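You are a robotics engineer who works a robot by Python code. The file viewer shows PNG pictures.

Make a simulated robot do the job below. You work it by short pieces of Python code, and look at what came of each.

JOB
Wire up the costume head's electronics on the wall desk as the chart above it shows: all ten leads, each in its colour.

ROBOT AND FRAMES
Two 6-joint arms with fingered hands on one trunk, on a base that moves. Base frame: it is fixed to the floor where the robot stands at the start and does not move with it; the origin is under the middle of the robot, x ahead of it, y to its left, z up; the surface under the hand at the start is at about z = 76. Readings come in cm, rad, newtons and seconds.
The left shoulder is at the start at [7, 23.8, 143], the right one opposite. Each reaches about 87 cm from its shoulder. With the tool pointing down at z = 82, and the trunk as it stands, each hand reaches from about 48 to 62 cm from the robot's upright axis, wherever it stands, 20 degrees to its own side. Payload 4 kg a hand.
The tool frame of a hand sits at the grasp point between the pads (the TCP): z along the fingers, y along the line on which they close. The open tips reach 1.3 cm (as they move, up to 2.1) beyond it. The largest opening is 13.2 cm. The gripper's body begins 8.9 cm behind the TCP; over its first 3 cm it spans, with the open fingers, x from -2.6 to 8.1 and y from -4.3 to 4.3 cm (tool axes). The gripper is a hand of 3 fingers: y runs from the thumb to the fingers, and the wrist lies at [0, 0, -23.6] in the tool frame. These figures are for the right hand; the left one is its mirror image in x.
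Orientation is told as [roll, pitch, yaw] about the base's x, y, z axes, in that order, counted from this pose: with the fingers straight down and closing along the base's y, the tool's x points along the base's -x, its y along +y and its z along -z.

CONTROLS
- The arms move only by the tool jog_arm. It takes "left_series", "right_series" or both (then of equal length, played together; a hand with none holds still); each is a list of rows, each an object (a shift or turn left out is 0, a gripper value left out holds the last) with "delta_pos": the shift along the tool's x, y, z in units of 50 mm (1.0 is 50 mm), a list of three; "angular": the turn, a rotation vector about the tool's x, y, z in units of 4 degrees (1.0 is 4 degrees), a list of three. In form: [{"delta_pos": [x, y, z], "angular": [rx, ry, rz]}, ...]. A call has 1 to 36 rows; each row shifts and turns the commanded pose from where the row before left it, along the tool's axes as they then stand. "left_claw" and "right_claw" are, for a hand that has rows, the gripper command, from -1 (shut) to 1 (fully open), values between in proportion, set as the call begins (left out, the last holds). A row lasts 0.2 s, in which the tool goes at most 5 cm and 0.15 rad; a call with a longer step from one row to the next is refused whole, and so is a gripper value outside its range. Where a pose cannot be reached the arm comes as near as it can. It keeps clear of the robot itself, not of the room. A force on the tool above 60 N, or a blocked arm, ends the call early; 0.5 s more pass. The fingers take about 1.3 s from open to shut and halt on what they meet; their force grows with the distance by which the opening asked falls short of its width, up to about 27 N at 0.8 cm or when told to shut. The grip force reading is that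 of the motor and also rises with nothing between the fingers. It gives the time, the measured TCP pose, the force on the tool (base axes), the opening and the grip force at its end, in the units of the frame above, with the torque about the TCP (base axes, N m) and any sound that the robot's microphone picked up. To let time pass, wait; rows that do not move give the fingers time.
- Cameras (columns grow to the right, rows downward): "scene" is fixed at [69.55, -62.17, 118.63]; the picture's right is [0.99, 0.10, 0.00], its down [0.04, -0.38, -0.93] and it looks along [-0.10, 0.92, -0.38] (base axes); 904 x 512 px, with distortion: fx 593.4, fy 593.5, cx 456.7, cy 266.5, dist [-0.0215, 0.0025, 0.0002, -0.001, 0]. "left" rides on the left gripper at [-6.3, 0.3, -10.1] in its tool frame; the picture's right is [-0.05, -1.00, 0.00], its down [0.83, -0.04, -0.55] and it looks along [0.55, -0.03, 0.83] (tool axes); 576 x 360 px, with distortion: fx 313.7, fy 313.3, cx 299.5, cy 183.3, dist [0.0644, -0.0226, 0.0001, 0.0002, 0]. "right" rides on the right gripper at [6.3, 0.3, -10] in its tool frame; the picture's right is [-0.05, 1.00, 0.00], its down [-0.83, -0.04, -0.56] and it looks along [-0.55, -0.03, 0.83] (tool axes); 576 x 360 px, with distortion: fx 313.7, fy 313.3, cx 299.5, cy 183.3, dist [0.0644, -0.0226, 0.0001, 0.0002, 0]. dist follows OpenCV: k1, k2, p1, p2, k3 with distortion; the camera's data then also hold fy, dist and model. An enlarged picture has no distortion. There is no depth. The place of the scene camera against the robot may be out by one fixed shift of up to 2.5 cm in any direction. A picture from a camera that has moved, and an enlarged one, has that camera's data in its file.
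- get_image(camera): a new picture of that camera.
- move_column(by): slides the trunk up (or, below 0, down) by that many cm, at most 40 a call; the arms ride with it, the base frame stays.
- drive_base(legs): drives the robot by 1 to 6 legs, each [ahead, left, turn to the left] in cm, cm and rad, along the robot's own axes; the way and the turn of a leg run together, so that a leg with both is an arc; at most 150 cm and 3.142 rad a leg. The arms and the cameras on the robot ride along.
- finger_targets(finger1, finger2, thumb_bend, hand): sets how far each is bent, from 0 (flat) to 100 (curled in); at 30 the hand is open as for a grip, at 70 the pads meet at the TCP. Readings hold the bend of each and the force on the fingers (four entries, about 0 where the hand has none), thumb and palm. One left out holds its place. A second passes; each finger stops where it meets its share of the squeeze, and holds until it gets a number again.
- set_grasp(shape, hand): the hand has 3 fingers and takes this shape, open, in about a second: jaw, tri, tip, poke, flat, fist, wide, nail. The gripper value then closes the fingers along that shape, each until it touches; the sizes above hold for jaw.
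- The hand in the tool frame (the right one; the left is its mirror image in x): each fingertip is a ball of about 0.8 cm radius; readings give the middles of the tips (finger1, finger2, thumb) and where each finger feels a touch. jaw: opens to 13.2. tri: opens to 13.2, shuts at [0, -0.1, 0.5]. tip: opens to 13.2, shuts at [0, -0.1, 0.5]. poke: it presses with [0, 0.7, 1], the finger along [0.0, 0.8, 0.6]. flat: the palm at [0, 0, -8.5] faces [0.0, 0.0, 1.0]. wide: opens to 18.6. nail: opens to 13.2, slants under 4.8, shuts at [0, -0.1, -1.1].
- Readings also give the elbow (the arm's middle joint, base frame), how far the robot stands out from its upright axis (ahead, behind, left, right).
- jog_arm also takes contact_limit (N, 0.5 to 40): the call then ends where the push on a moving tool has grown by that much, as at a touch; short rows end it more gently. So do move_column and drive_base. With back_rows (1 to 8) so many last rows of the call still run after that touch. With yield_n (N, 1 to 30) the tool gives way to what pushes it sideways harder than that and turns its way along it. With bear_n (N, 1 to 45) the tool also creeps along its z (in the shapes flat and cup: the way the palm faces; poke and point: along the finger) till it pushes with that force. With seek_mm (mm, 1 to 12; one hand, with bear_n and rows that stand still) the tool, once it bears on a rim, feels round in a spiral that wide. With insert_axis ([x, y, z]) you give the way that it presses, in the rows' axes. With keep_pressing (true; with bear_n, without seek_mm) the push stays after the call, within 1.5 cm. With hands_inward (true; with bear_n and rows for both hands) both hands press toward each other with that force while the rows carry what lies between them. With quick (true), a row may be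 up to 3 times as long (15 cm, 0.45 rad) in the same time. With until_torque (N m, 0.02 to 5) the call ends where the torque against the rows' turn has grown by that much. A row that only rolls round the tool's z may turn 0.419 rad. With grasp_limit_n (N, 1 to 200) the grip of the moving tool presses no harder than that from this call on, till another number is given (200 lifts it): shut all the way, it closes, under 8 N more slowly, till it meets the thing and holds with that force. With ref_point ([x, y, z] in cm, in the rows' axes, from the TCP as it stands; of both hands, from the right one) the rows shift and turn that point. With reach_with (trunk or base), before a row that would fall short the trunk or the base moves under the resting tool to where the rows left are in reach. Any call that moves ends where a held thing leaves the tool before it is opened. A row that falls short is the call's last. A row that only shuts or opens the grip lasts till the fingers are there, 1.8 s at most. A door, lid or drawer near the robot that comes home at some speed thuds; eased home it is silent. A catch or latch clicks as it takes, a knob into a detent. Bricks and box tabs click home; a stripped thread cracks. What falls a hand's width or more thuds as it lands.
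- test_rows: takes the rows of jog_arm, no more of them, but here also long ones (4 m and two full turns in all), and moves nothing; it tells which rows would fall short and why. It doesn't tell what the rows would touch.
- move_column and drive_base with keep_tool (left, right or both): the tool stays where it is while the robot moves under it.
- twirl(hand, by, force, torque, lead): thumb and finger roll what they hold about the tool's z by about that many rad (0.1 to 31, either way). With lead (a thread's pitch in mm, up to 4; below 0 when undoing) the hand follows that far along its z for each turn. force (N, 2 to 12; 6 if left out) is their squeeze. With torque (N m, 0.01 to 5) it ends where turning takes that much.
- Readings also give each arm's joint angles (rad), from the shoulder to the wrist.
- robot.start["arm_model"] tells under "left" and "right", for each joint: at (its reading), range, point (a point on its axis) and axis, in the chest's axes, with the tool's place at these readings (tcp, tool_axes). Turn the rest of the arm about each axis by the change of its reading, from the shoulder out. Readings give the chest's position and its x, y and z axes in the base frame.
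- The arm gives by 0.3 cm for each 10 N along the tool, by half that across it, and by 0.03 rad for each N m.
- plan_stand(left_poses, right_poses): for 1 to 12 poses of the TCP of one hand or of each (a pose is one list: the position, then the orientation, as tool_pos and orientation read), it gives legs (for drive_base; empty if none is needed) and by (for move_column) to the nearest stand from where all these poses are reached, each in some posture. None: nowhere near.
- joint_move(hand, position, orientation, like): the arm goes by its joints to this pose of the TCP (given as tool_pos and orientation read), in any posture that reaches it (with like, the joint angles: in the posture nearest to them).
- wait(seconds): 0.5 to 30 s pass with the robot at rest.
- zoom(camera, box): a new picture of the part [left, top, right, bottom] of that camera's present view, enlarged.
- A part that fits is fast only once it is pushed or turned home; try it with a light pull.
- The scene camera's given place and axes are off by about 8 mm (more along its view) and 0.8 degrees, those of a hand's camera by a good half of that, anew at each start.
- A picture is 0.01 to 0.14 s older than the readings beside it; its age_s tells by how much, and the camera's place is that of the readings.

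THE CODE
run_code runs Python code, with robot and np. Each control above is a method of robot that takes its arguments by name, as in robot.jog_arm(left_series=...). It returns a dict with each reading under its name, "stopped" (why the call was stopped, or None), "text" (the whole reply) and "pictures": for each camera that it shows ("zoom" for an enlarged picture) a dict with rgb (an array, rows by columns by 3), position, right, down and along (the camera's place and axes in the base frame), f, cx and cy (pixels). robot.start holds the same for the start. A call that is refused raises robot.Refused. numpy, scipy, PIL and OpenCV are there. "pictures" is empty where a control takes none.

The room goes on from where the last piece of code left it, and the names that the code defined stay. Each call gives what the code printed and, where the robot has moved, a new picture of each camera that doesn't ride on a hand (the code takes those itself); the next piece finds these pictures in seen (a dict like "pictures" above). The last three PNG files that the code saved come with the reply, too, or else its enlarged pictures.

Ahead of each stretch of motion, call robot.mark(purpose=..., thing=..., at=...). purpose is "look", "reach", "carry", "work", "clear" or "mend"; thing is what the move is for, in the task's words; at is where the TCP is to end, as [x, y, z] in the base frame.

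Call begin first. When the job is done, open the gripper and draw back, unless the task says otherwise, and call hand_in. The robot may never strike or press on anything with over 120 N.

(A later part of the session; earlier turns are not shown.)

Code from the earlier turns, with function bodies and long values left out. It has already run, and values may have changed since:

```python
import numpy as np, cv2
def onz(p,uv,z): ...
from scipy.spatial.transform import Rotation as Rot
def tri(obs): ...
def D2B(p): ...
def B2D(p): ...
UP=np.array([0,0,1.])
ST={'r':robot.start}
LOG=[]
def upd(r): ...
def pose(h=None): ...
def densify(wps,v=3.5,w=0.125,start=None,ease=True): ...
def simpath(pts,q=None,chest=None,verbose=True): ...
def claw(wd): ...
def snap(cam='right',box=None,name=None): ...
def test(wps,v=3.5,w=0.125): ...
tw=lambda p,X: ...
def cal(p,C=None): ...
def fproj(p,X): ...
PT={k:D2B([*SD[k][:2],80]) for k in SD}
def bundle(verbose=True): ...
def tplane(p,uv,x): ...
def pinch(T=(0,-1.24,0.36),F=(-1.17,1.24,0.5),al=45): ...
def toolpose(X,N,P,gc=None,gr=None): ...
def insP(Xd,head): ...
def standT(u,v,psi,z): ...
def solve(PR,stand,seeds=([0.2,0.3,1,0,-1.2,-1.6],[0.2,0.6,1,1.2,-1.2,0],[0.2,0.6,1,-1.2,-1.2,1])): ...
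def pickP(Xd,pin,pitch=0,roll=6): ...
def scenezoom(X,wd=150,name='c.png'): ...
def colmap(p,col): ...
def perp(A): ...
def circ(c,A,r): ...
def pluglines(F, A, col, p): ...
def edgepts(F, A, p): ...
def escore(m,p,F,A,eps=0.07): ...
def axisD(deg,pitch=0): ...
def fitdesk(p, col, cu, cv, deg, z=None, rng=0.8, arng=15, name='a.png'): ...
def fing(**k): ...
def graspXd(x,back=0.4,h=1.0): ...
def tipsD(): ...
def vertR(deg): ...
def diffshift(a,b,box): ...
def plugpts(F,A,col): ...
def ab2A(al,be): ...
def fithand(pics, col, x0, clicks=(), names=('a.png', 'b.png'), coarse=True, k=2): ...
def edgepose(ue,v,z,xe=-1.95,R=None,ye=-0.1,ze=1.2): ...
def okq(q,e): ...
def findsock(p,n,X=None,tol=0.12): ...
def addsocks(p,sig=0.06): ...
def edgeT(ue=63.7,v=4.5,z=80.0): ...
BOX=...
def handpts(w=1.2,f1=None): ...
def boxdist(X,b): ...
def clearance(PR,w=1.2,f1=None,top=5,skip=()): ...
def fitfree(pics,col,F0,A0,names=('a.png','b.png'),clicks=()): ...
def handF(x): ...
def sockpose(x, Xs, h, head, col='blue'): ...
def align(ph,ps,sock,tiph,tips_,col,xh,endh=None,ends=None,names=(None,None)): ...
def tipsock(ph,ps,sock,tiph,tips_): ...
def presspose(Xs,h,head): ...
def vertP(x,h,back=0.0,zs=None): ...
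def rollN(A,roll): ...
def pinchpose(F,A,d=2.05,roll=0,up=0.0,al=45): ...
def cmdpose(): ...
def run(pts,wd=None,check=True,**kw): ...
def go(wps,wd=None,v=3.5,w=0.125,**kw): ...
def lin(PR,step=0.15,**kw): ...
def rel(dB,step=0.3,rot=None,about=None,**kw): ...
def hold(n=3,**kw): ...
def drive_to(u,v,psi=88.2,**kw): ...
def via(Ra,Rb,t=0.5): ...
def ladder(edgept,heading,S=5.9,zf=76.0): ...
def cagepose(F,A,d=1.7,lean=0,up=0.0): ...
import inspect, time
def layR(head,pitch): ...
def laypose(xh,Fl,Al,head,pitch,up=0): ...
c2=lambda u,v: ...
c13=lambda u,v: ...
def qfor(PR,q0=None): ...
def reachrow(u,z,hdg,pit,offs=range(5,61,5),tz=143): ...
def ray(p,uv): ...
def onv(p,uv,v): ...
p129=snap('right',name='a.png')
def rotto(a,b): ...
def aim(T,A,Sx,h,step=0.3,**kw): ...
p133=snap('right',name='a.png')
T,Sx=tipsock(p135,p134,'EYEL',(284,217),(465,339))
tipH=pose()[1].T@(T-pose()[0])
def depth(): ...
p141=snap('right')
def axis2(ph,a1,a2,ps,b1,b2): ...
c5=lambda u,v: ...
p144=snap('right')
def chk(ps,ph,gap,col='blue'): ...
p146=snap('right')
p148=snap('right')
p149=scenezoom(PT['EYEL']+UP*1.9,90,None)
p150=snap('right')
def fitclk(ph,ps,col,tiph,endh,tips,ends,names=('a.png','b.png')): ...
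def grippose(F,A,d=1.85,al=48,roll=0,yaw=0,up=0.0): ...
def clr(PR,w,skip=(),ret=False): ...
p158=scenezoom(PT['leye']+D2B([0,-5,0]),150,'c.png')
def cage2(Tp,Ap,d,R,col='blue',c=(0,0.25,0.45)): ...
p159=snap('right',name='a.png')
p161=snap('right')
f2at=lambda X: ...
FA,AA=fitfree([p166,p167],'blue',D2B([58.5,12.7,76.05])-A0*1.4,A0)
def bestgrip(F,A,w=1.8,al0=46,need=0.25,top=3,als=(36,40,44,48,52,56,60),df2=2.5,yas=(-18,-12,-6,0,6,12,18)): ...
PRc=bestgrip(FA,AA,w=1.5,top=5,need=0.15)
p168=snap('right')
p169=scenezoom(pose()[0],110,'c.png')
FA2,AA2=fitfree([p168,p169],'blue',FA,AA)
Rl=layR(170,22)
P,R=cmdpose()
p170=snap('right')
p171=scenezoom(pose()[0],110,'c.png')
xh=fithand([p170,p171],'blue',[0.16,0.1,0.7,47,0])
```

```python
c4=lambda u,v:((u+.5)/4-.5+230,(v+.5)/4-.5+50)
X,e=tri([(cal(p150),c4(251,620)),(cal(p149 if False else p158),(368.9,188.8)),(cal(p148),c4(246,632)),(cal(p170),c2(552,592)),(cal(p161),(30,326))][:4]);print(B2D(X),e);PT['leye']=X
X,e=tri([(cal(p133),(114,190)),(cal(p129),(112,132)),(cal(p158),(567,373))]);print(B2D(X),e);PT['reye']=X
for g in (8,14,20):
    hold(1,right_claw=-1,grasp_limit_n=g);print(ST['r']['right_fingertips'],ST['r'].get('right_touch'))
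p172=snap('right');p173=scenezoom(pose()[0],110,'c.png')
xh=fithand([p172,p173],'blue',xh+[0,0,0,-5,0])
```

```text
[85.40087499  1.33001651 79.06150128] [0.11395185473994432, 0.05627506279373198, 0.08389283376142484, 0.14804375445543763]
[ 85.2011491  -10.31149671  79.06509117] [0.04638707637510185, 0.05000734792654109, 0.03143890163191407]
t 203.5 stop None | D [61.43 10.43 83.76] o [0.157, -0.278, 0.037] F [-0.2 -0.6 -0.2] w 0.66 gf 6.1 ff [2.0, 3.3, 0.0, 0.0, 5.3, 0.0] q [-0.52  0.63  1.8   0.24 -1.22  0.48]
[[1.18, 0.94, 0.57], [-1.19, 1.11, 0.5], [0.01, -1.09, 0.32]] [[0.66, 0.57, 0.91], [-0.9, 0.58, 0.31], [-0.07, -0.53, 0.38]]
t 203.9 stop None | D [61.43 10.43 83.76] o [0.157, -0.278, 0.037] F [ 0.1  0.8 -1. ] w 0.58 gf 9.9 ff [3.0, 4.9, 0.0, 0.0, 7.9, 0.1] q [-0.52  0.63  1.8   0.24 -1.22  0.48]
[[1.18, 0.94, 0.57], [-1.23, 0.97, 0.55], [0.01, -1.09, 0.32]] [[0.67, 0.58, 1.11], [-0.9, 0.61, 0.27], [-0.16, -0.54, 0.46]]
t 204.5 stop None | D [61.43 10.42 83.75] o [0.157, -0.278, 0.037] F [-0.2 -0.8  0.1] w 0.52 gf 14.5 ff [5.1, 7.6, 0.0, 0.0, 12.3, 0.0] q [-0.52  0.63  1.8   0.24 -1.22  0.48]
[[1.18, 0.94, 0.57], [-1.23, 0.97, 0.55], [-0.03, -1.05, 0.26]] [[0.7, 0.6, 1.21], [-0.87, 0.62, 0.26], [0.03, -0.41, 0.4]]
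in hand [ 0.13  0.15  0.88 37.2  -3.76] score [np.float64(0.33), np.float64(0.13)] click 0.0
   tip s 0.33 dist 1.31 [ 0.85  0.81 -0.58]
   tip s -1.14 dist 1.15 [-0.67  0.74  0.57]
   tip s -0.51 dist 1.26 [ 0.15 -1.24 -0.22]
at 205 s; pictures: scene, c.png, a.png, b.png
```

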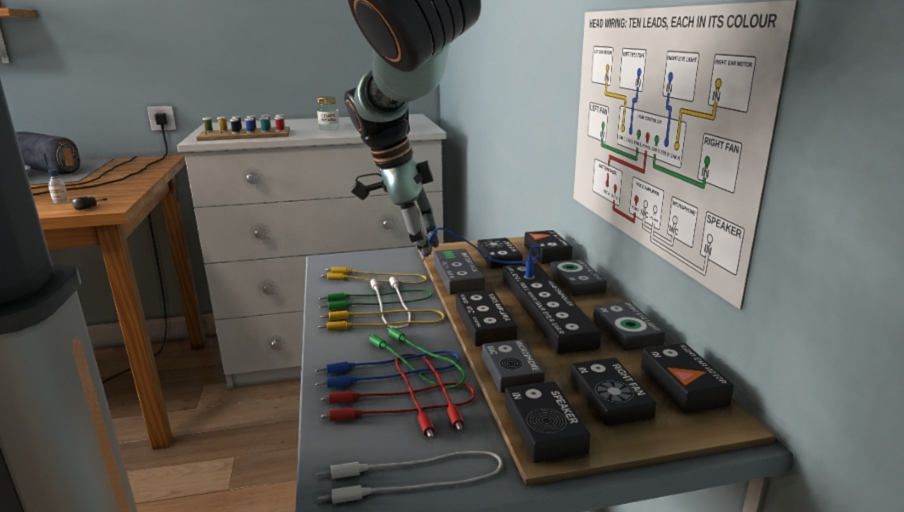

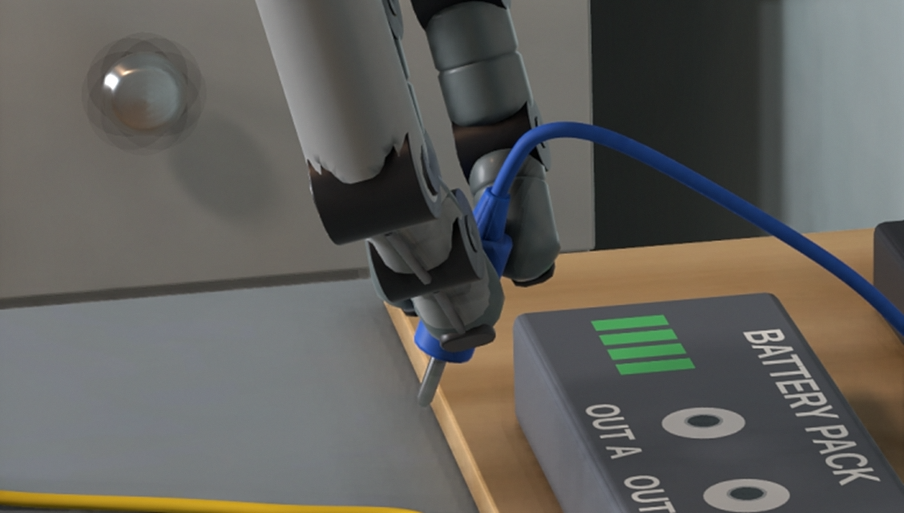

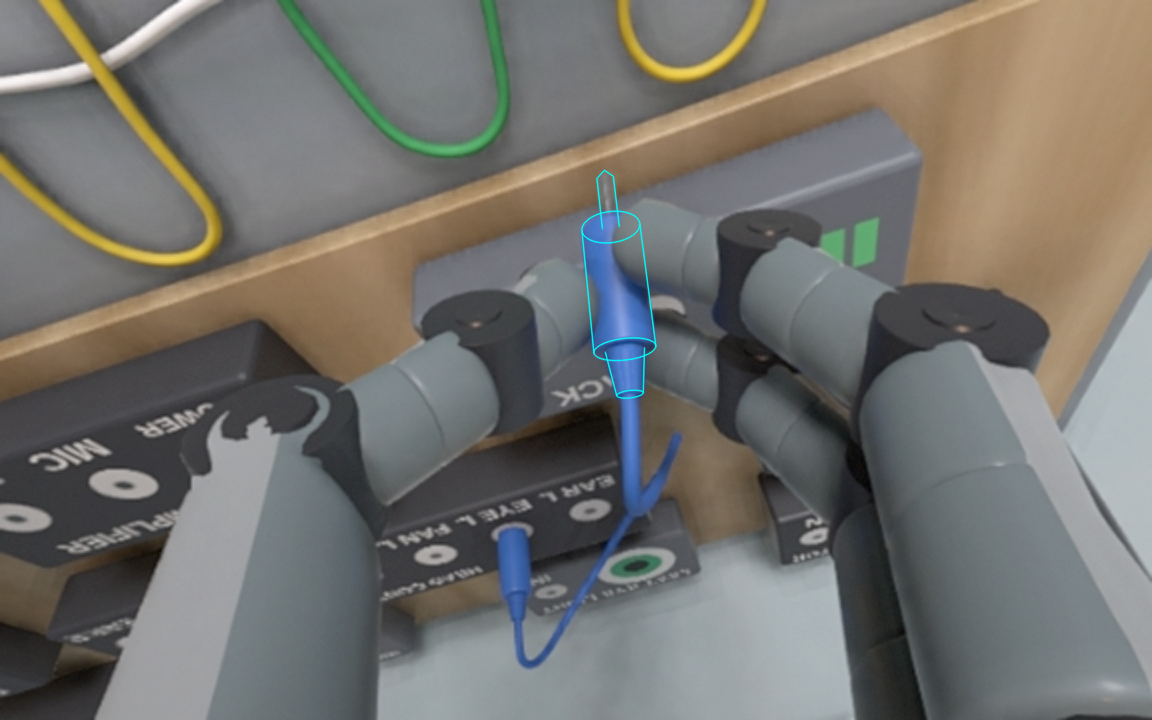

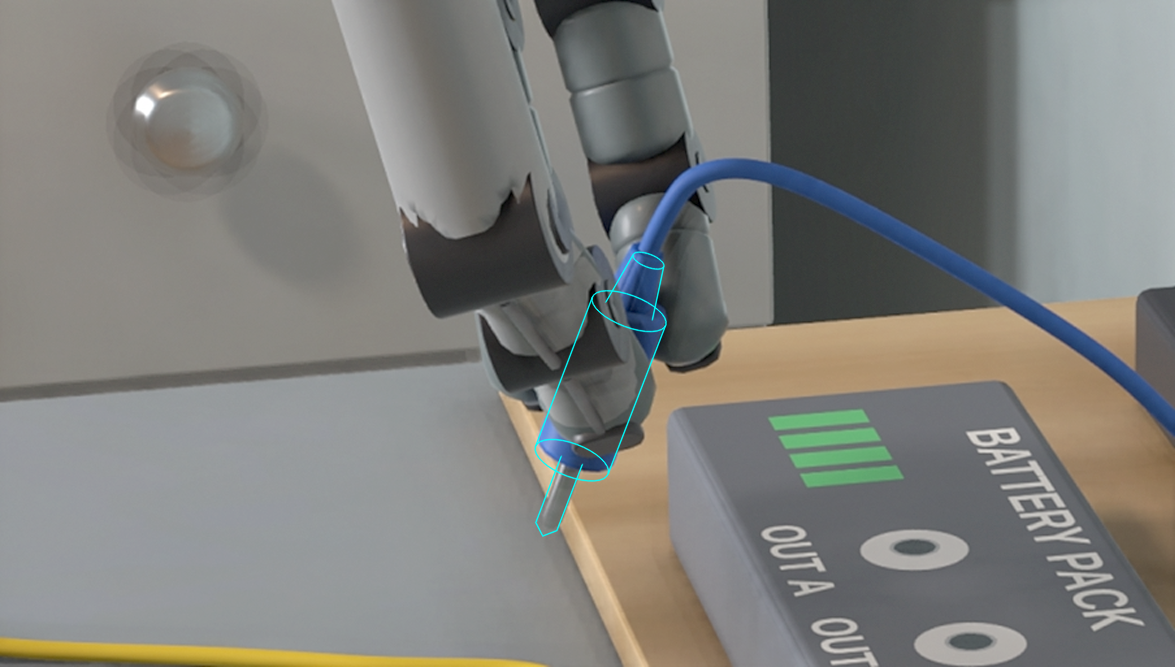

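```python
BOX['leye']=(82.4,88.4,-0.8,8.2,79.05);BOX['reye']=(82.2,88.2,-17.8,-8.2,79.05)
xh=np.array([0.12,0.2,0.9,33,-5.])
for head in (15,8,0):
    PRs=sockpose(xh,PT['leye'],2.3,head)
    print(head,B2D(PRs[0]).round(2),clr(sockpose(xh,PT['leye'],0.3,head),0.5,ret=True),qfor(PRs))
PRs=sockpose(xh,PT['leye'],2.3,12)
Rm=layR(182,40)
wps=[(D2B([66,10.5,86.5]),via(pose()[1],Rm,0.7)),(D2B([74,9.5,88]),Rm),(D2B([81.5,6,87.5]),via(Rm,PRs[1],0.4)),(PRs[0]+UP*1.6,PRs[1]),PRs]
q,e,mm,dq=simpath(densify(wps,2.0,start=cmdpose()));print(min(clr(p,0.5) for p in densify(wps,2.0,start=cmdpose())))
if e<0.1:
    go(wps,v=2.0)
    p174=snap('right',name='a.png');p175=scenezoom(PT['leye']+UP*2.0,100,'b.png');p176=snap('right',[221,30,381,210],'c.png')
```

```text
15 [85.05  1.01 83.51] (np.float64(0.5897629612170334), ('f1nail', 'leye')) (array([-0.7308053 ,  0.97321491,  1.33846376,  0.23258406, -0.6033786 ,
        0.34434165]), np.float64(0.003357965484730134), np.float64(0.42111469525467826))
8 [85.01  1.06 83.51] (np.float64(0.5897629612170334), ('f1nail', 'leye')) (array([-0.6799694 ,  0.95515404,  1.3370455 ,  0.26486904, -0.70486952,
        0.38187048]), np.float64(0.0006104902694185055), np.float64(0.4719506026905014))
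0 [84.98  1.11 83.51] (np.float64(0.5897629612170334), ('f1nail', 'leye')) (array([-0.61433701,  0.93230972,  1.32247355,  0.29656181, -0.81515387,
        0.42432534]), np.float64(0.00012274562586510286), np.float64(0.5375829933349594))
sim n 17 err 0.00 marg [0.36 0.97 0.72 2.6  0.65 2.53] maxdq 0.11 min|q5| 0.65 qend [-0.71  0.97  1.34  0.25 -0.65  0.36]
2.5897629612170476
t 208.3 stop None | D [85.38  0.88 83.43] o [0.121, -0.574, 0.331] F [-0.6 -0.1 -0.6] w 0.52 gf 13.7 ff [4.9, 7.9, 0.0, 0.1, 12.2, 0.0] q [-0.73  0.97  1.33  0.24 -0.61  0.38]
   lag [ 0.35 -0.15 -0.08]
at 208 s; pictures: scene, a.png, b.png, c.png
```

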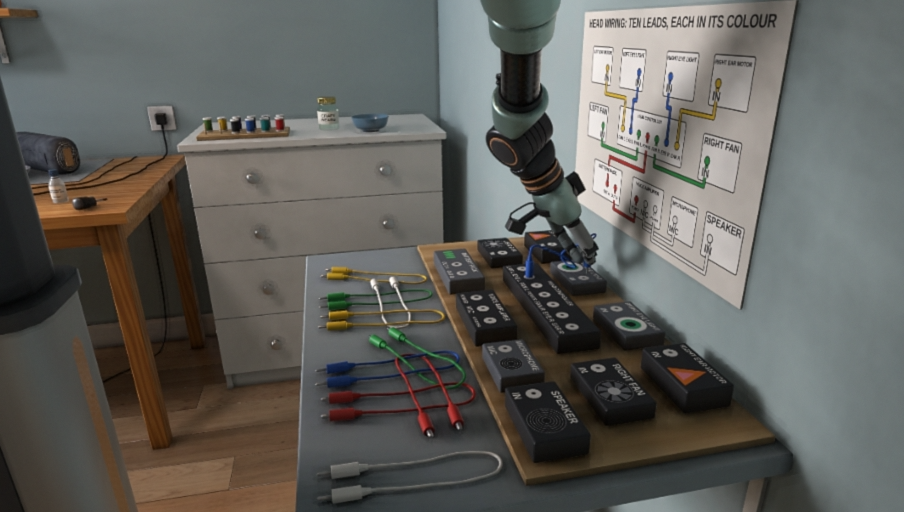

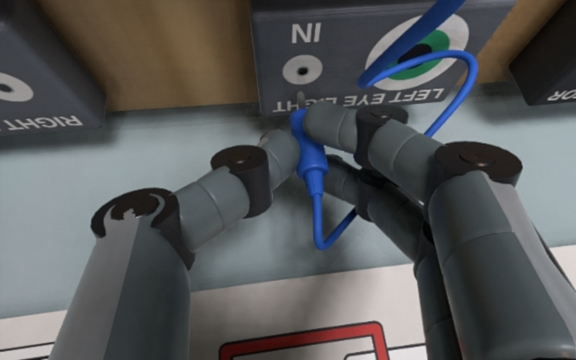

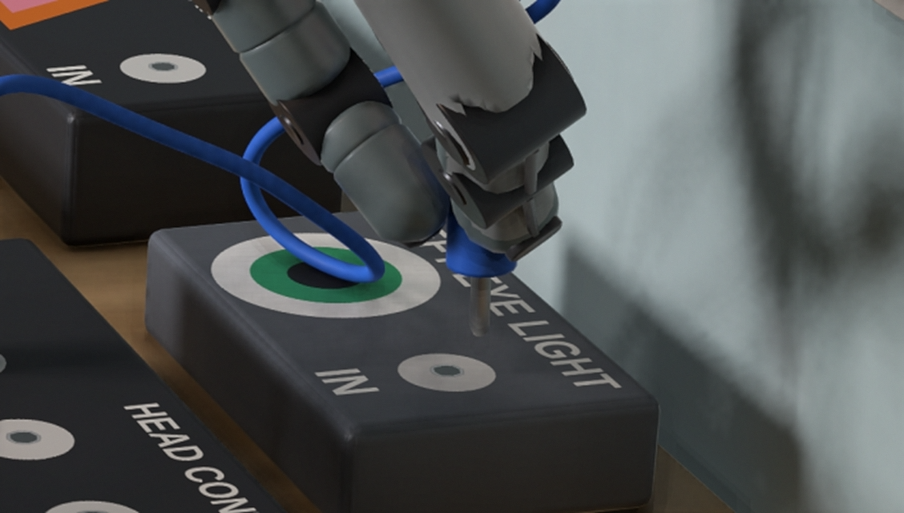

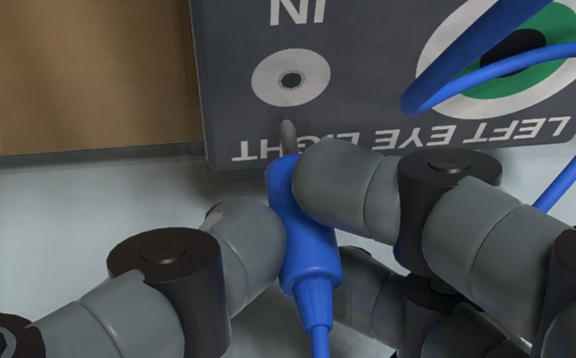

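```python
def measure(ph,ps,sock,col,xh,tiph,endh,tips,more=()):
    global tipH,Sx
    T,Sx=tipsock(ph,ps,sock,tiph,tips)
    x=fithand([ph,ps],col,xh,clicks=[(0,'tip',tiph),(1,'tip',tips),(0,'end',endh)]+list(more),names=(None,None),coarse=False)
    A=cal(ph)['tR']@ab2A(x[3],x[4]);print('axis',B2D(A).round(3),'sock-PT',B2D(Sx-PT[sock]).round(2))
    tipH=pose()[1].T@(T-pose()[0]);return T,A,x
def tiperr(): P,R=pose();return P+R@tipH-Sx
def enter(T,A,deep=0.62):
    aim(T,A,Sx,0.4,step=0.25);depth()
    e=tiperr();P,R=cmdpose();h=e[2];e[2]=0
    pts=[(P-e*0.8-UP*0.1,R)]+[(P-e*0.8-UP*z,R) for z in np.linspace(0.1,h+deep,6)[1:]]
    r=run(pts,contact_limit=6);return depth()
T,A,xh=measure(p176,p175,'leye','blue',xh,(286,120),(319,330),(480,336),more=[(1,'front',(481,262))])
robot.mark(purpose='work',thing='blue lead plug into the left eye light',at=(pose()[0]+Sx-T-UP*1.4).tolist())
enter(T,A)
p177=scenezoom(PT['leye']+UP*1.9,90,None);p178=snap('right');chk(p177,p178,0.9)
```

```text
tip-socket [ 0.5  -0.17  0.71] [[290.6, 78.7], [446.3, 372.0]]
in hand [ 0.09  0.14  0.91 31.62 -5.65] score [np.float64(0.34), np.float64(0.1)] click 0.114
   tip s 0.17 dist 1.34 [ 1.03  0.65 -0.56]
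   tip s -1.08 dist 1.18 [-0.75  0.72  0.55]
   tip s -0.50 dist 1.27 [ 0.14 -1.24 -0.23]
axis [ 0.025  0.005 -1.   ] sock-PT [ 0.03  0.05 -0.01]
t 209.5 stop None | D [84.84  1.17 83.18] o [0.115, -0.548, 0.334] F [0.8 0.7 0.5] w 0.18 gf 13.4 ff [5.3, 6.0, 0.1, 0.0, 6.4, 0.0] q [-0.72  0.97  1.33  0.29 -0.61  0.34]
   lag [ 0.22 -0.05 -0.04]
   tip rel socket [-0.13  0.1   0.44]
t 211.2 stop None | D [84.91  1.11 81.96] o [0.115, -0.548, 0.334] F [ 0.  -1.8  2.8] w 0.01 gf 16.4 ff [5.7, 7.6, 0.0, 0.1, 9.5, 0.1] q [-0.67  0.93  1.28  0.28 -0.6   0.29]
   lag [ 0.18 -0.04 -0.2 ]
   tip rel socket [-0.07  0.03 -0.78]
at 211 s; pictures: scene, z.png, a.png, b.png
```

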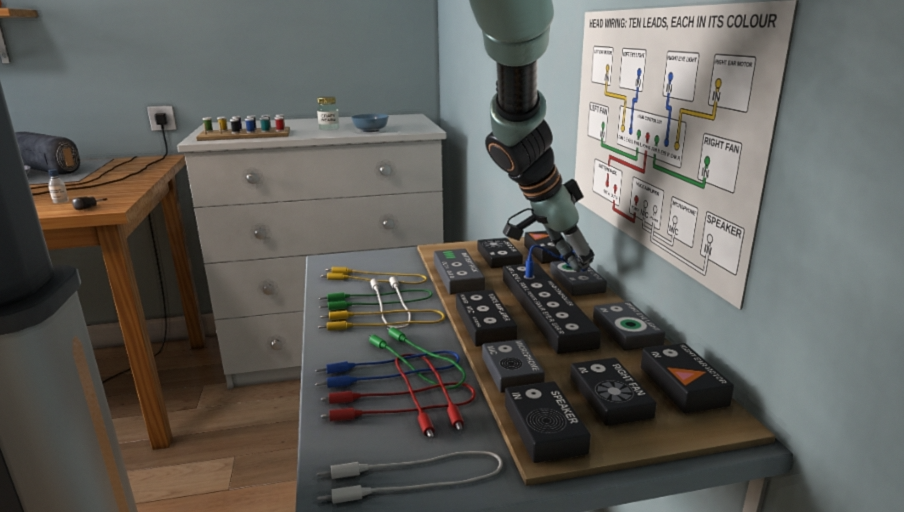

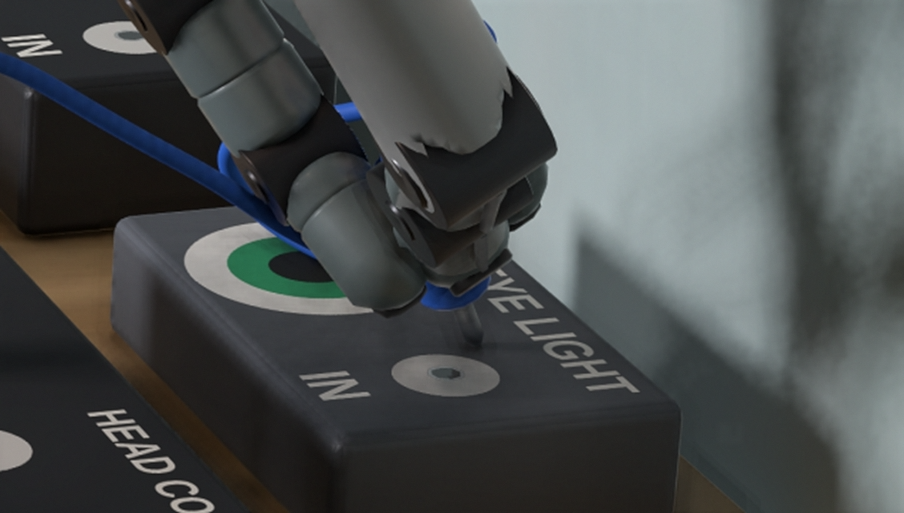

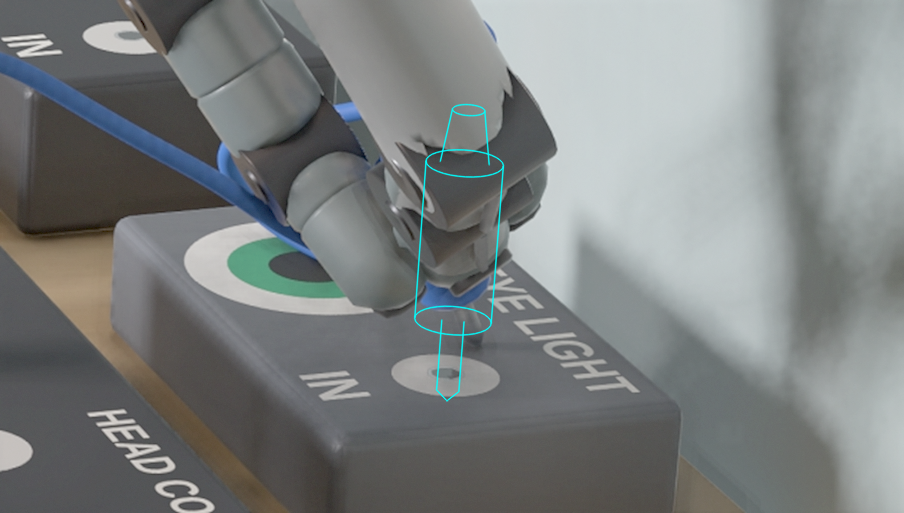

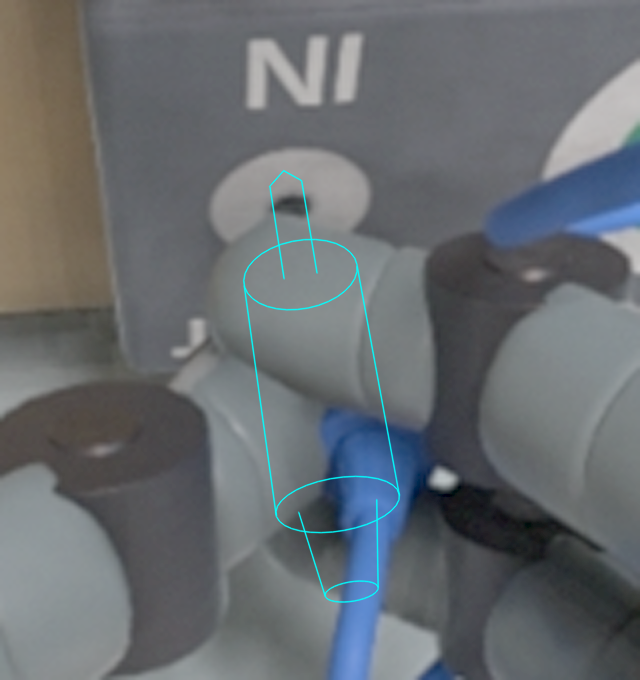

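```python
print(ST['r']['right_fingertips'],ST['r'].get('right_touch'),ST['r']['right_bend'])
for l in LOG[-3:]: print(l['time'],l['right_fingertips'],l.get('right_touch'))
p179=snap('right',[221,50,401,250],'c.png')
Tq=onz(cal(p177),(477,346),79.05)[0];print(B2D(Tq))
P,R=pose();E=P+R@np.array([-0.2,0.9,-1.6]);A0=(Tq-E)/np.linalg.norm(Tq-E)
FA,AA=fitfree([p178,p177],'blue',Tq-A0*1.4,A0,clicks=[(1,'tip',(477,346)),(1,'front',(456,293)),(0,'end',c4(368,508))])
print(B2D(FA+AA*1.4))
```

```text
[[1.21, 0.02, 0.22], [-1.24, 0.21, 0.24], [0.01, -0.46, 0.16]] [[0.63, 0.51, -0.16], [-0.57, 0.59, 0.01], [0.04, -0.05, 0.14]] [74.0, 73.0, 73.0]
208.3 [[1.21, 0.77, 0.5], [-1.23, 0.97, 0.55], [-0.03, -1.05, 0.26]] [[0.75, 0.57, 1.15], [-0.78, 0.59, 0.25], [-0.05, -0.36, 0.44]]
209.5 [[1.18, 0.16, 0.17], [-1.2, 0.37, 0.29], [0.01, -0.51, 0.13]] [[0.63, 0.45, 0.04], [-0.55, 0.64, -0.03], [-0.02, 0.08, 0.1]]
211.2 [[1.21, 0.02, 0.22], [-1.24, 0.21, 0.24], [0.01, -0.46, 0.16]] [[0.63, 0.51, -0.16], [-0.57, 0.59, 0.01], [0.04, -0.05, 0.14]]
[86.31946195  2.25852318 79.05      ]
in hand [-0.03  0.86  1.1   5.82  8.08] score [np.float64(0.05), np.float64(0.02)] click 0.065
   tip s -0.86 dist 1.51 [ 1.33 -0.72 -0.03]
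   tip s -1.06 dist 1.22 [-1.1  -0.5   0.18]
   tip s -1.10 dist 1.19 [ 0.16 -1.17  0.15]
front [86.    2.46 79.98] heading 32.4 down 60.9
[86.57799988  2.82080851 78.75815699]
at 211 s; pictures: c.png, a.png, b.png
```

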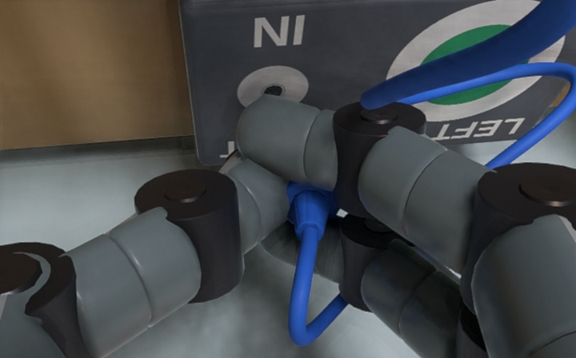

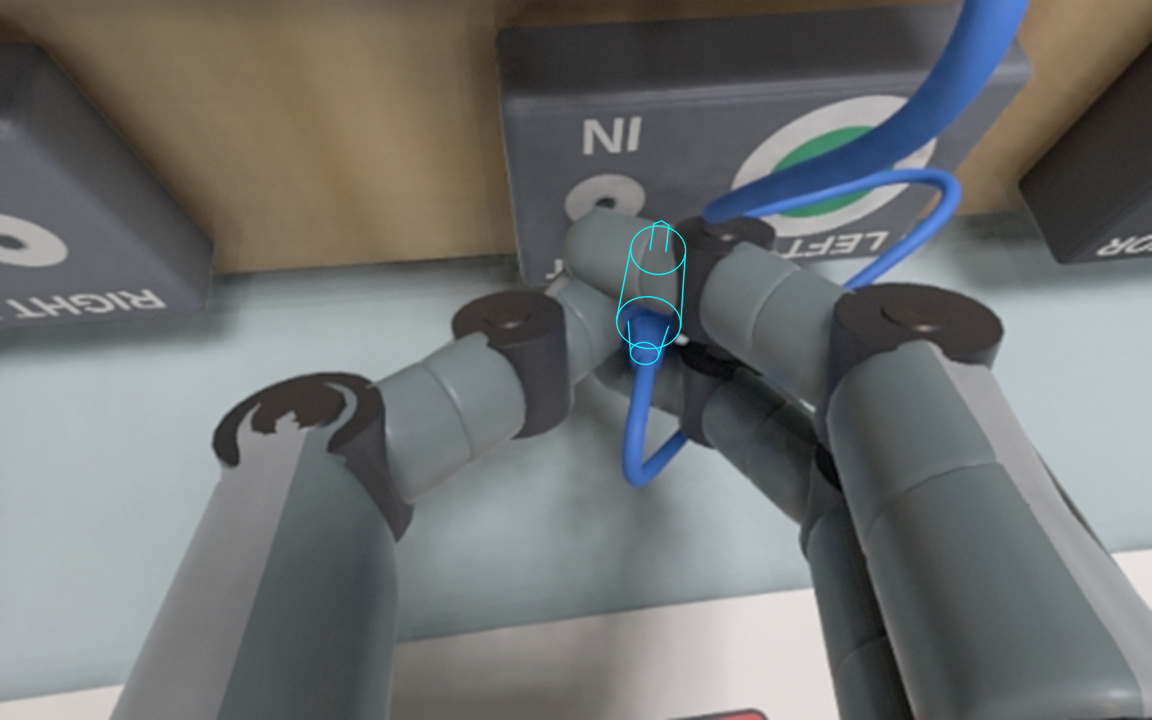

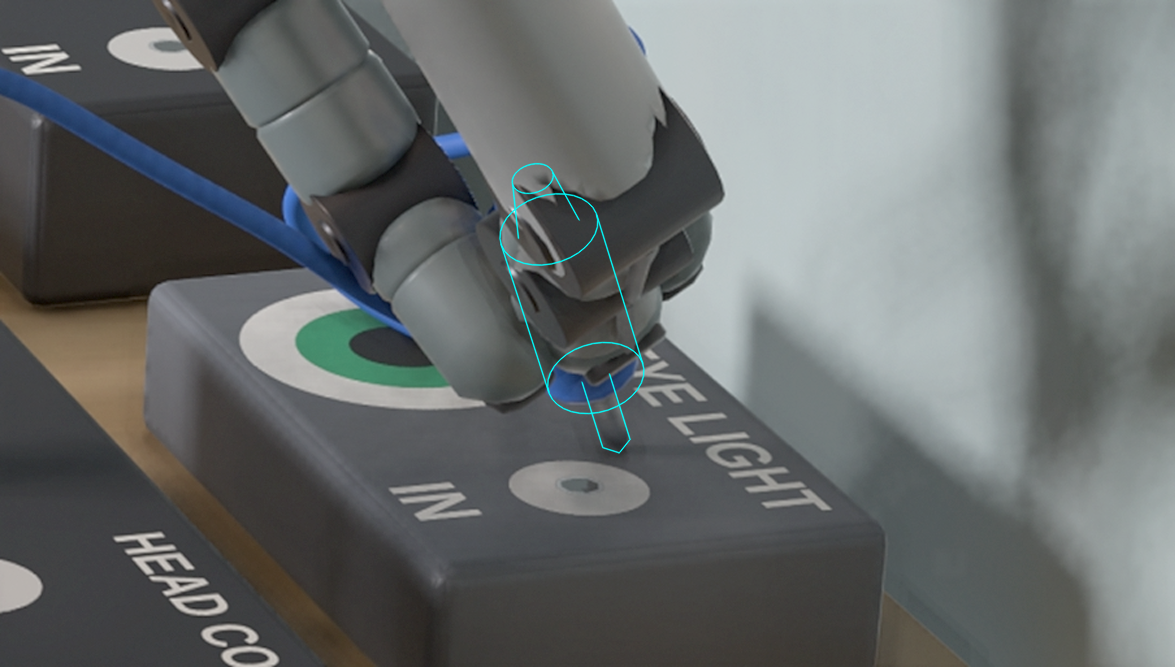

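```python
P,R=pose();G=P+R@np.array([0.03,0.56,0.0]);A=(Tq-G)/np.linalg.norm(Tq-G);print(np.linalg.norm(Tq-G),R.T@A,B2D(A))
print(fproj(cal(p178),Tq-A*5.0),c4(368,508),fproj(cal(p177),Tq-A*1.4))
tipH=R.T@(Tq-P);AH=R.T@A
Rr=rotto(A,-UP);PRn=(Sx+UP*0.55-Rr@R@tipH,Rr@R);print(qfor(PRn),clr(PRn,0.5,ret=True),B2D(PRn[1][:,2]))
robot.mark(purpose='mend',thing='blue lead plug back over the left eye socket',at=PRn[0].tolist())
P,R=cmdpose()
go([(P+UP*0.6,R),PRn],v=0.5,w=0.1);depth()
print(ST['r']['right_fingertips'],ST['r'].get('right_touch'))
p180=scenezoom(PT['leye']+UP*1.9,90,'a.png');p181=snap('right',[221,50,401,250],'c.png');p182=snap('right')
```

```text
3.354255108685356 [0.07798992 0.0553954  0.99541394] [ 0.44183971  0.17805085 -0.87924716]
[[320.06978105 179.77255189]] (321.625, 176.625) [[453.12736774 284.96064459]]
(array([-0.37429382,  1.00624145,  0.89602355,  1.24843502, -0.91644023,
       -0.74650255]), np.float64(0.0059287486445405504), np.float64(0.7776261760059515)) (np.float64(0.6782854267419594), ('box', 'wall')) [ 0.08176321 -0.04965739 -0.99541394]
t 213.5 stop None | D [85.65  0.83 82.97] o [-0.046, -0.077, 0.389] F [-0.3 -0.2 -0.5] w 0.01 gf 13.9 ff [0.1, 0.0, 0.0, 0.0, 0.0, 0.0] q [-0.38  1.    0.88  1.28 -0.9  -0.78]
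   lag [ 0.15  0.01 -0.02]
   tip rel socket [0.14 0.04 0.54]
[[1.22, -0.26, 0.17], [-1.26, 0.01, 0.43], [-0.02, -0.08, 0.06]] None
at 213 s; pictures: scene, a.png, c.png
```

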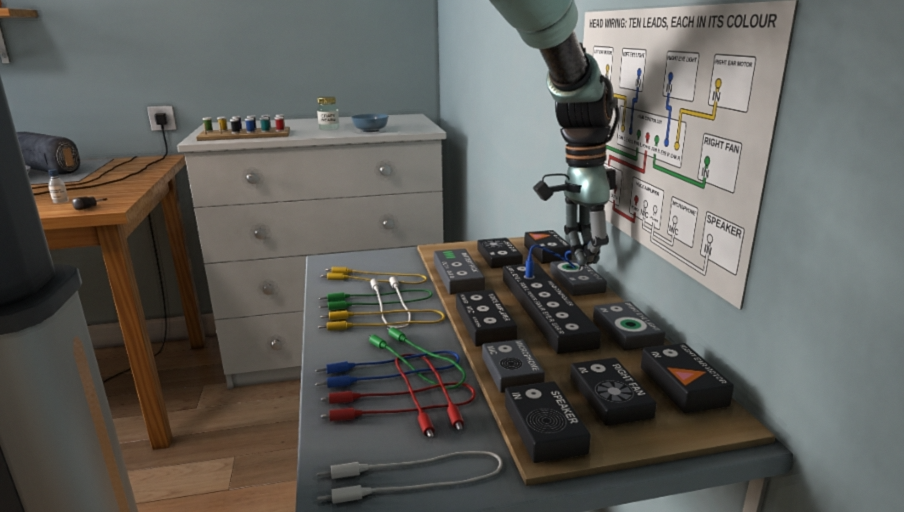

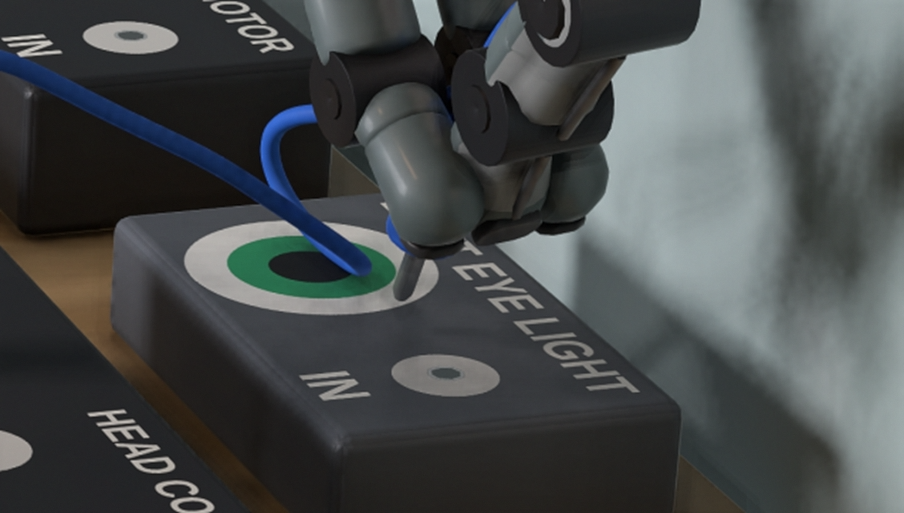

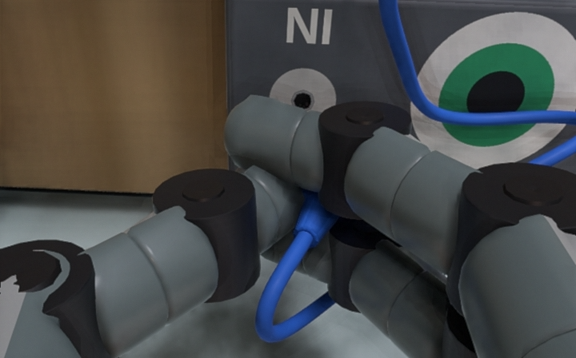

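```python
time.sleep(0.5)
p180=scenezoom(PT['leye']+UP*2.5,70,'c.png');p182=snap('right');p183=snap('scene',[500,190,660,300],'/tmp/d.png')
for z in (79.05,79.4,79.8): print(z,B2D(onz(cal(p180),(385,330),z)[0]).round(2))
print(tipsD())
```

```text
79.05 [86.28  5.26 79.05]
79.4 [85.91  4.47 79.4 ]
79.8 [85.48  3.57 79.8 ]
[[84.47  0.48 82.72]
 [86.94  0.92 82.64]
 [85.68  0.75 82.92]]
at 213 s; pictures: c.png, d.png
```

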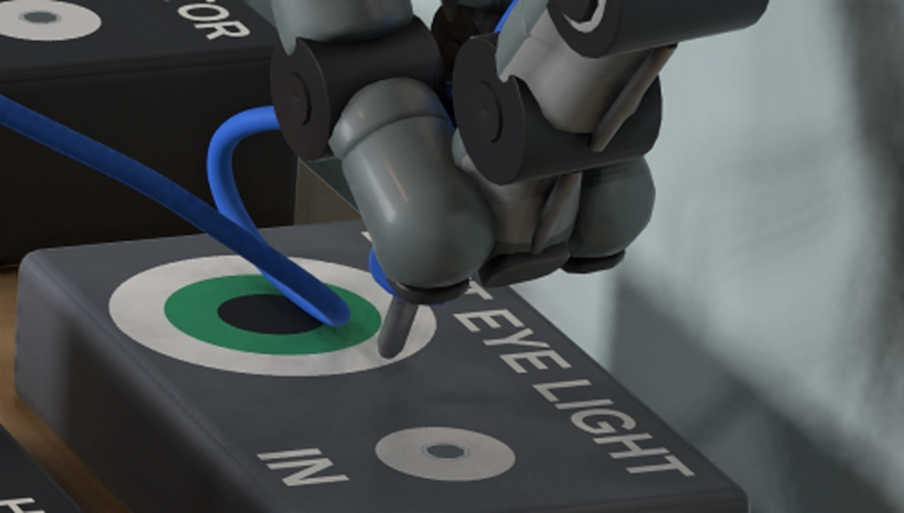

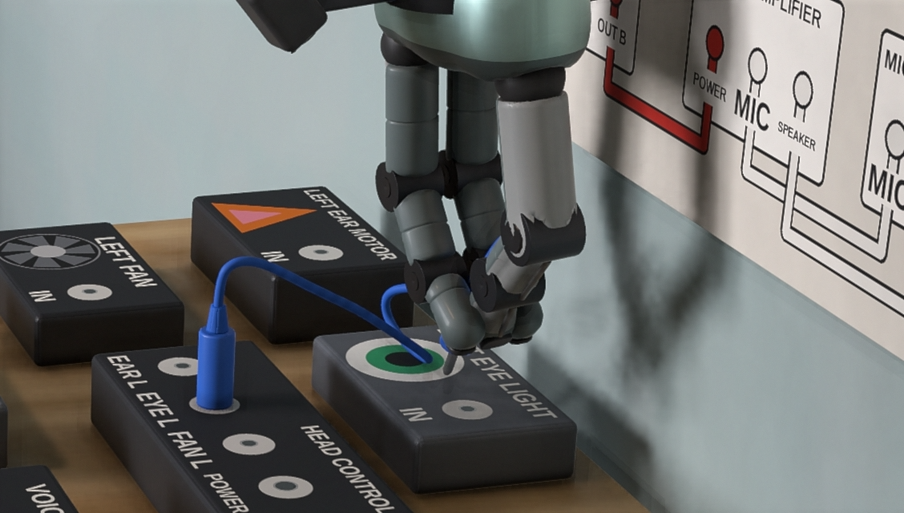

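```python
P,R=pose();q=cal(p181);o=q['position'];d=ray(q,(305,237))[0];qs=cal(p180);ds=ray(qs,(386,357))[0]
for xt in (-0.4,-0.2,0,0.2):
    t=(xt-(R.T@(o-P))[0])/(R.T@d)[0];E=o+d*t
    b=(qs['position']-E)@ds;c=((qs['position']-E)**2).sum()-25;s=-b+np.sqrt(max(b*b-c,0));s2=-b-np.sqrt(max(b*b-c,0))
    for ss in (s,):
        Tt=qs['position']+ds*ss;A=(Tt-E)/np.linalg.norm(Tt-E)
        print(xt,'E tool',(R.T@(E-P)).round(2),'tip',B2D(Tt).round(2),'A',B2D(A).round(2),'At',(R.T@A).round(2),'front px',fproj(qs,Tt-A*1.4).round(0),'rear px',fproj(q,E+A*0.9).round(0))
```

```text
-0.4 E tool [-0.4   0.48 -1.24] tip [85.35  3.2  79.59] A [-0.11  0.36 -0.93] At [0.16 0.41 0.9 ] front px [[421. 275.]] rear px [[321. 208.]]
-0.2 E tool [-0.2   0.47 -1.54] tip [85.19  2.85 79.74] A [-0.1   0.29 -0.95] At [0.15 0.34 0.93] front px [[417. 270.]] rear px [[318. 207.]]
0 E tool [-0.    0.45 -1.83] tip [85.    2.46 79.92] A [-0.09  0.22 -0.97] At [0.15 0.27 0.95] front px [[413. 264.]] rear px [[315. 206.]]
0.2 E tool [ 0.2   0.44 -2.13] tip [84.79  2.01 80.12] A [-0.09  0.13 -0.99] At [0.16 0.19 0.97] front px [[409. 259.]] rear px [[311. 204.]]
at 213 s; pictures: none, as the robot has not moved
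```

```python
Tt=D2B([85.3,3.05,79.65]);At=D2B([-0.1,0.33,-0.94]);At/=np.linalg.norm(At)
P,R=pose();tipH=R.T@(Tt-P);AH=R.T@At
Rr=Rot.from_rotvec(Rot.from_matrix(rotto(At,-UP)).as_rotvec()*0.5).as_matrix()
PRn=(Sx+D2B([0,0.45,0.45])-Rr@R@tipH,Rr@R);print(qfor(PRn),clr(PRn,0.5,ret=True),B2D(PRn[1][:,2]),B2D(PRn[0]-P))
lin(PRn,step=0.25);depth()
p184=scenezoom(PT['leye']+UP*1.5,70,'a.png');p185=snap('right',[221,50,401,250],'c.png')
print(fproj(cal(p184),pose()[0]+pose()[1]@tipH))
```

```text
(array([-0.26410407,  0.95877743,  0.88397565,  0.9788325 , -1.07483159,
       -0.64135973]), np.float64(0.0005306038008811124), np.float64(0.8490656459164895)) (np.float64(1.2079010926108054), ('box', 'wall')) [ 0.13030588 -0.20590205 -0.96985809] [-0.04852797 -0.63521051  0.18937426]
t 214.4 stop None | D [85.72  0.27 82.87] o [-0.211, -0.116, 0.405] F [-0.2 -0.5  0.4] w 0.01 gf 14.0 ff [0.0, 0.0, 0.1, 0.0, 0.1, 0.0] q [-0.27  0.96  0.87  1.   -1.05 -0.66]
   lag [ 0.12  0.08 -0.29]
   tip rel socket [0.12 0.55 0.17]
[[440.43923684 341.97152972]]
at 214 s; pictures: scene, a.png, c.png
```

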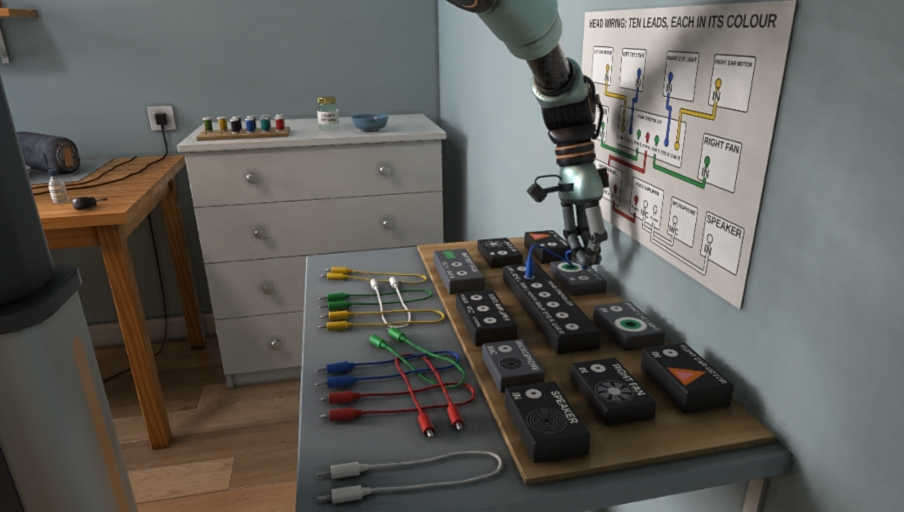

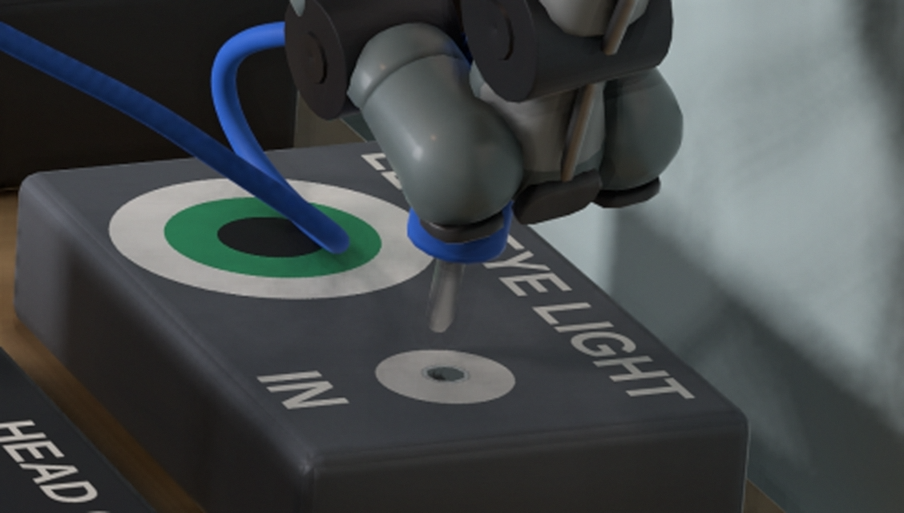

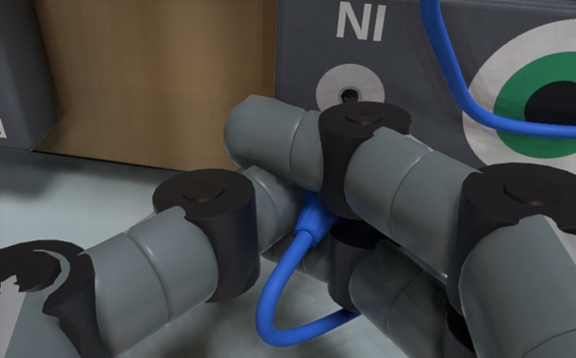

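```python
rel(-UP*0.35,step=0.12,contact_limit=1.5);depth()
p186=scenezoom(PT['leye']+UP*1.5,70,'a.png');p187=snap('right',[221,50,401,250],'c.png')
print(fproj(cal(p186),pose()[0]+pose()[1]@tipH))
```

```text
t 215.3 stop None | D [85.77  0.1  82.76] o [-0.211, -0.116, 0.405] F [ 0.3 -0.4 -1.2] w 0.01 gf 13.9 ff [0.1, 0.1, 0.1, 0.1, 0.0, 0.0] q [-0.26  0.95  0.85  0.99 -1.05 -0.67]
   lag [ 0.17 -0.1  -0.05]
   tip rel socket [0.17 0.38 0.06]
[[449.21079322 354.87871721]]
at 215 s; pictures: scene, a.png, c.png
```

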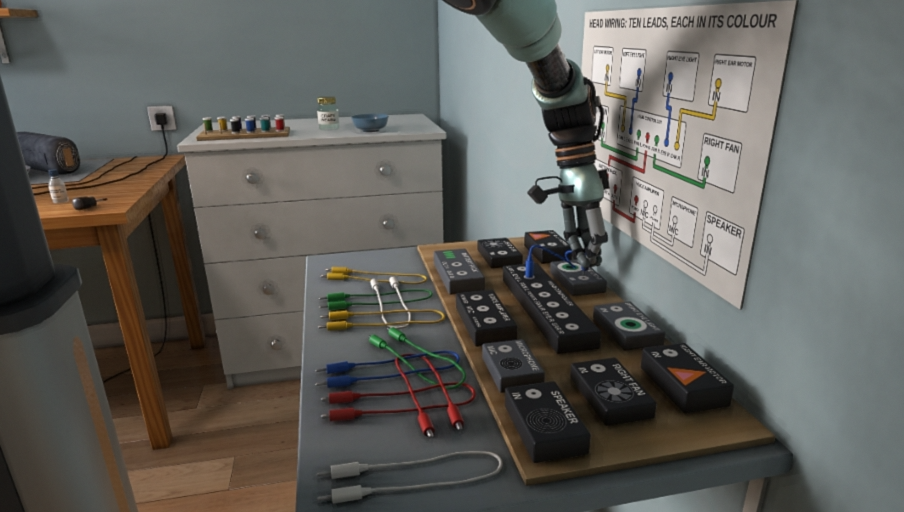

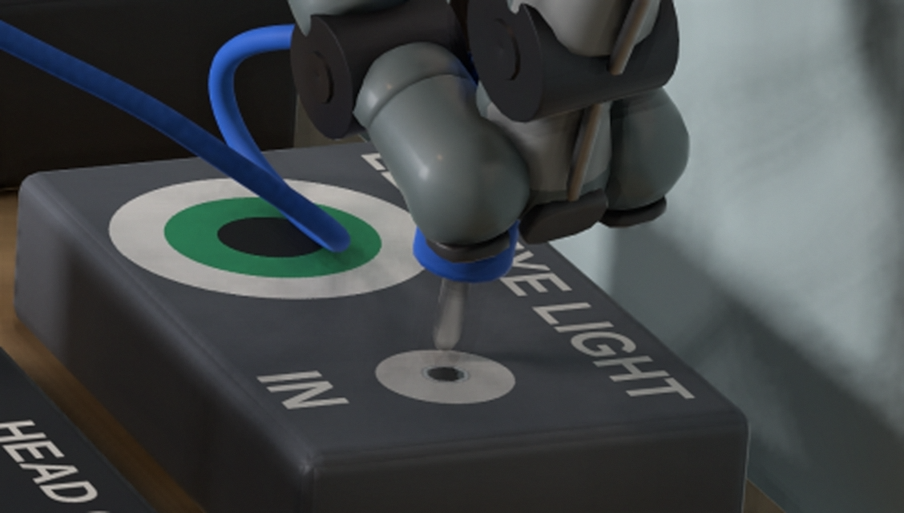

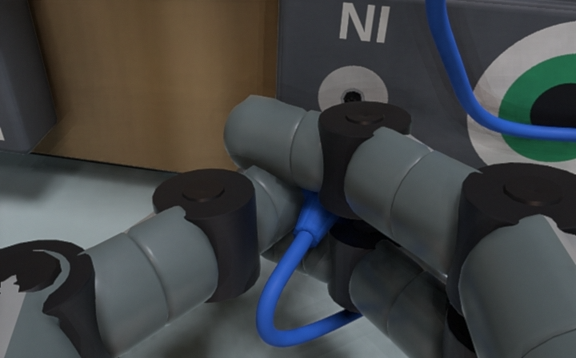

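```python
rel(-UP*0.3+D2B([-0.08,-0.05,0]),step=0.12,contact_limit=1.5);depth()
p188=scenezoom(PT['leye']+UP*1.5,70,'a.png');p189=snap('right',[221,50,401,250],'c.png')
print(fproj(cal(p188),pose()[0]+pose()[1]@tipH))
```

```text
t 216.6 stop stopped in row 3 (right hand): the force on the tool changed by as much as was asked; the commanded pose now lies on the row's line, as far along as the tool got | D [85.77  0.1  82.51] o [-0.209, -0.118, 0.405] F [ 0.1 -0.8  0.5] w 0.01 gf 13.5 ff [0.0, 0.1, 0.0, 0.0, 0.0, 0.1] q [-0.26  0.95  0.85  0.99 -1.05 -0.67]
   tip rel socket [ 0.18  0.39 -0.18]
[[448.06316483 372.67971081]]
at 217 s; pictures: scene, a.png, c.png
```

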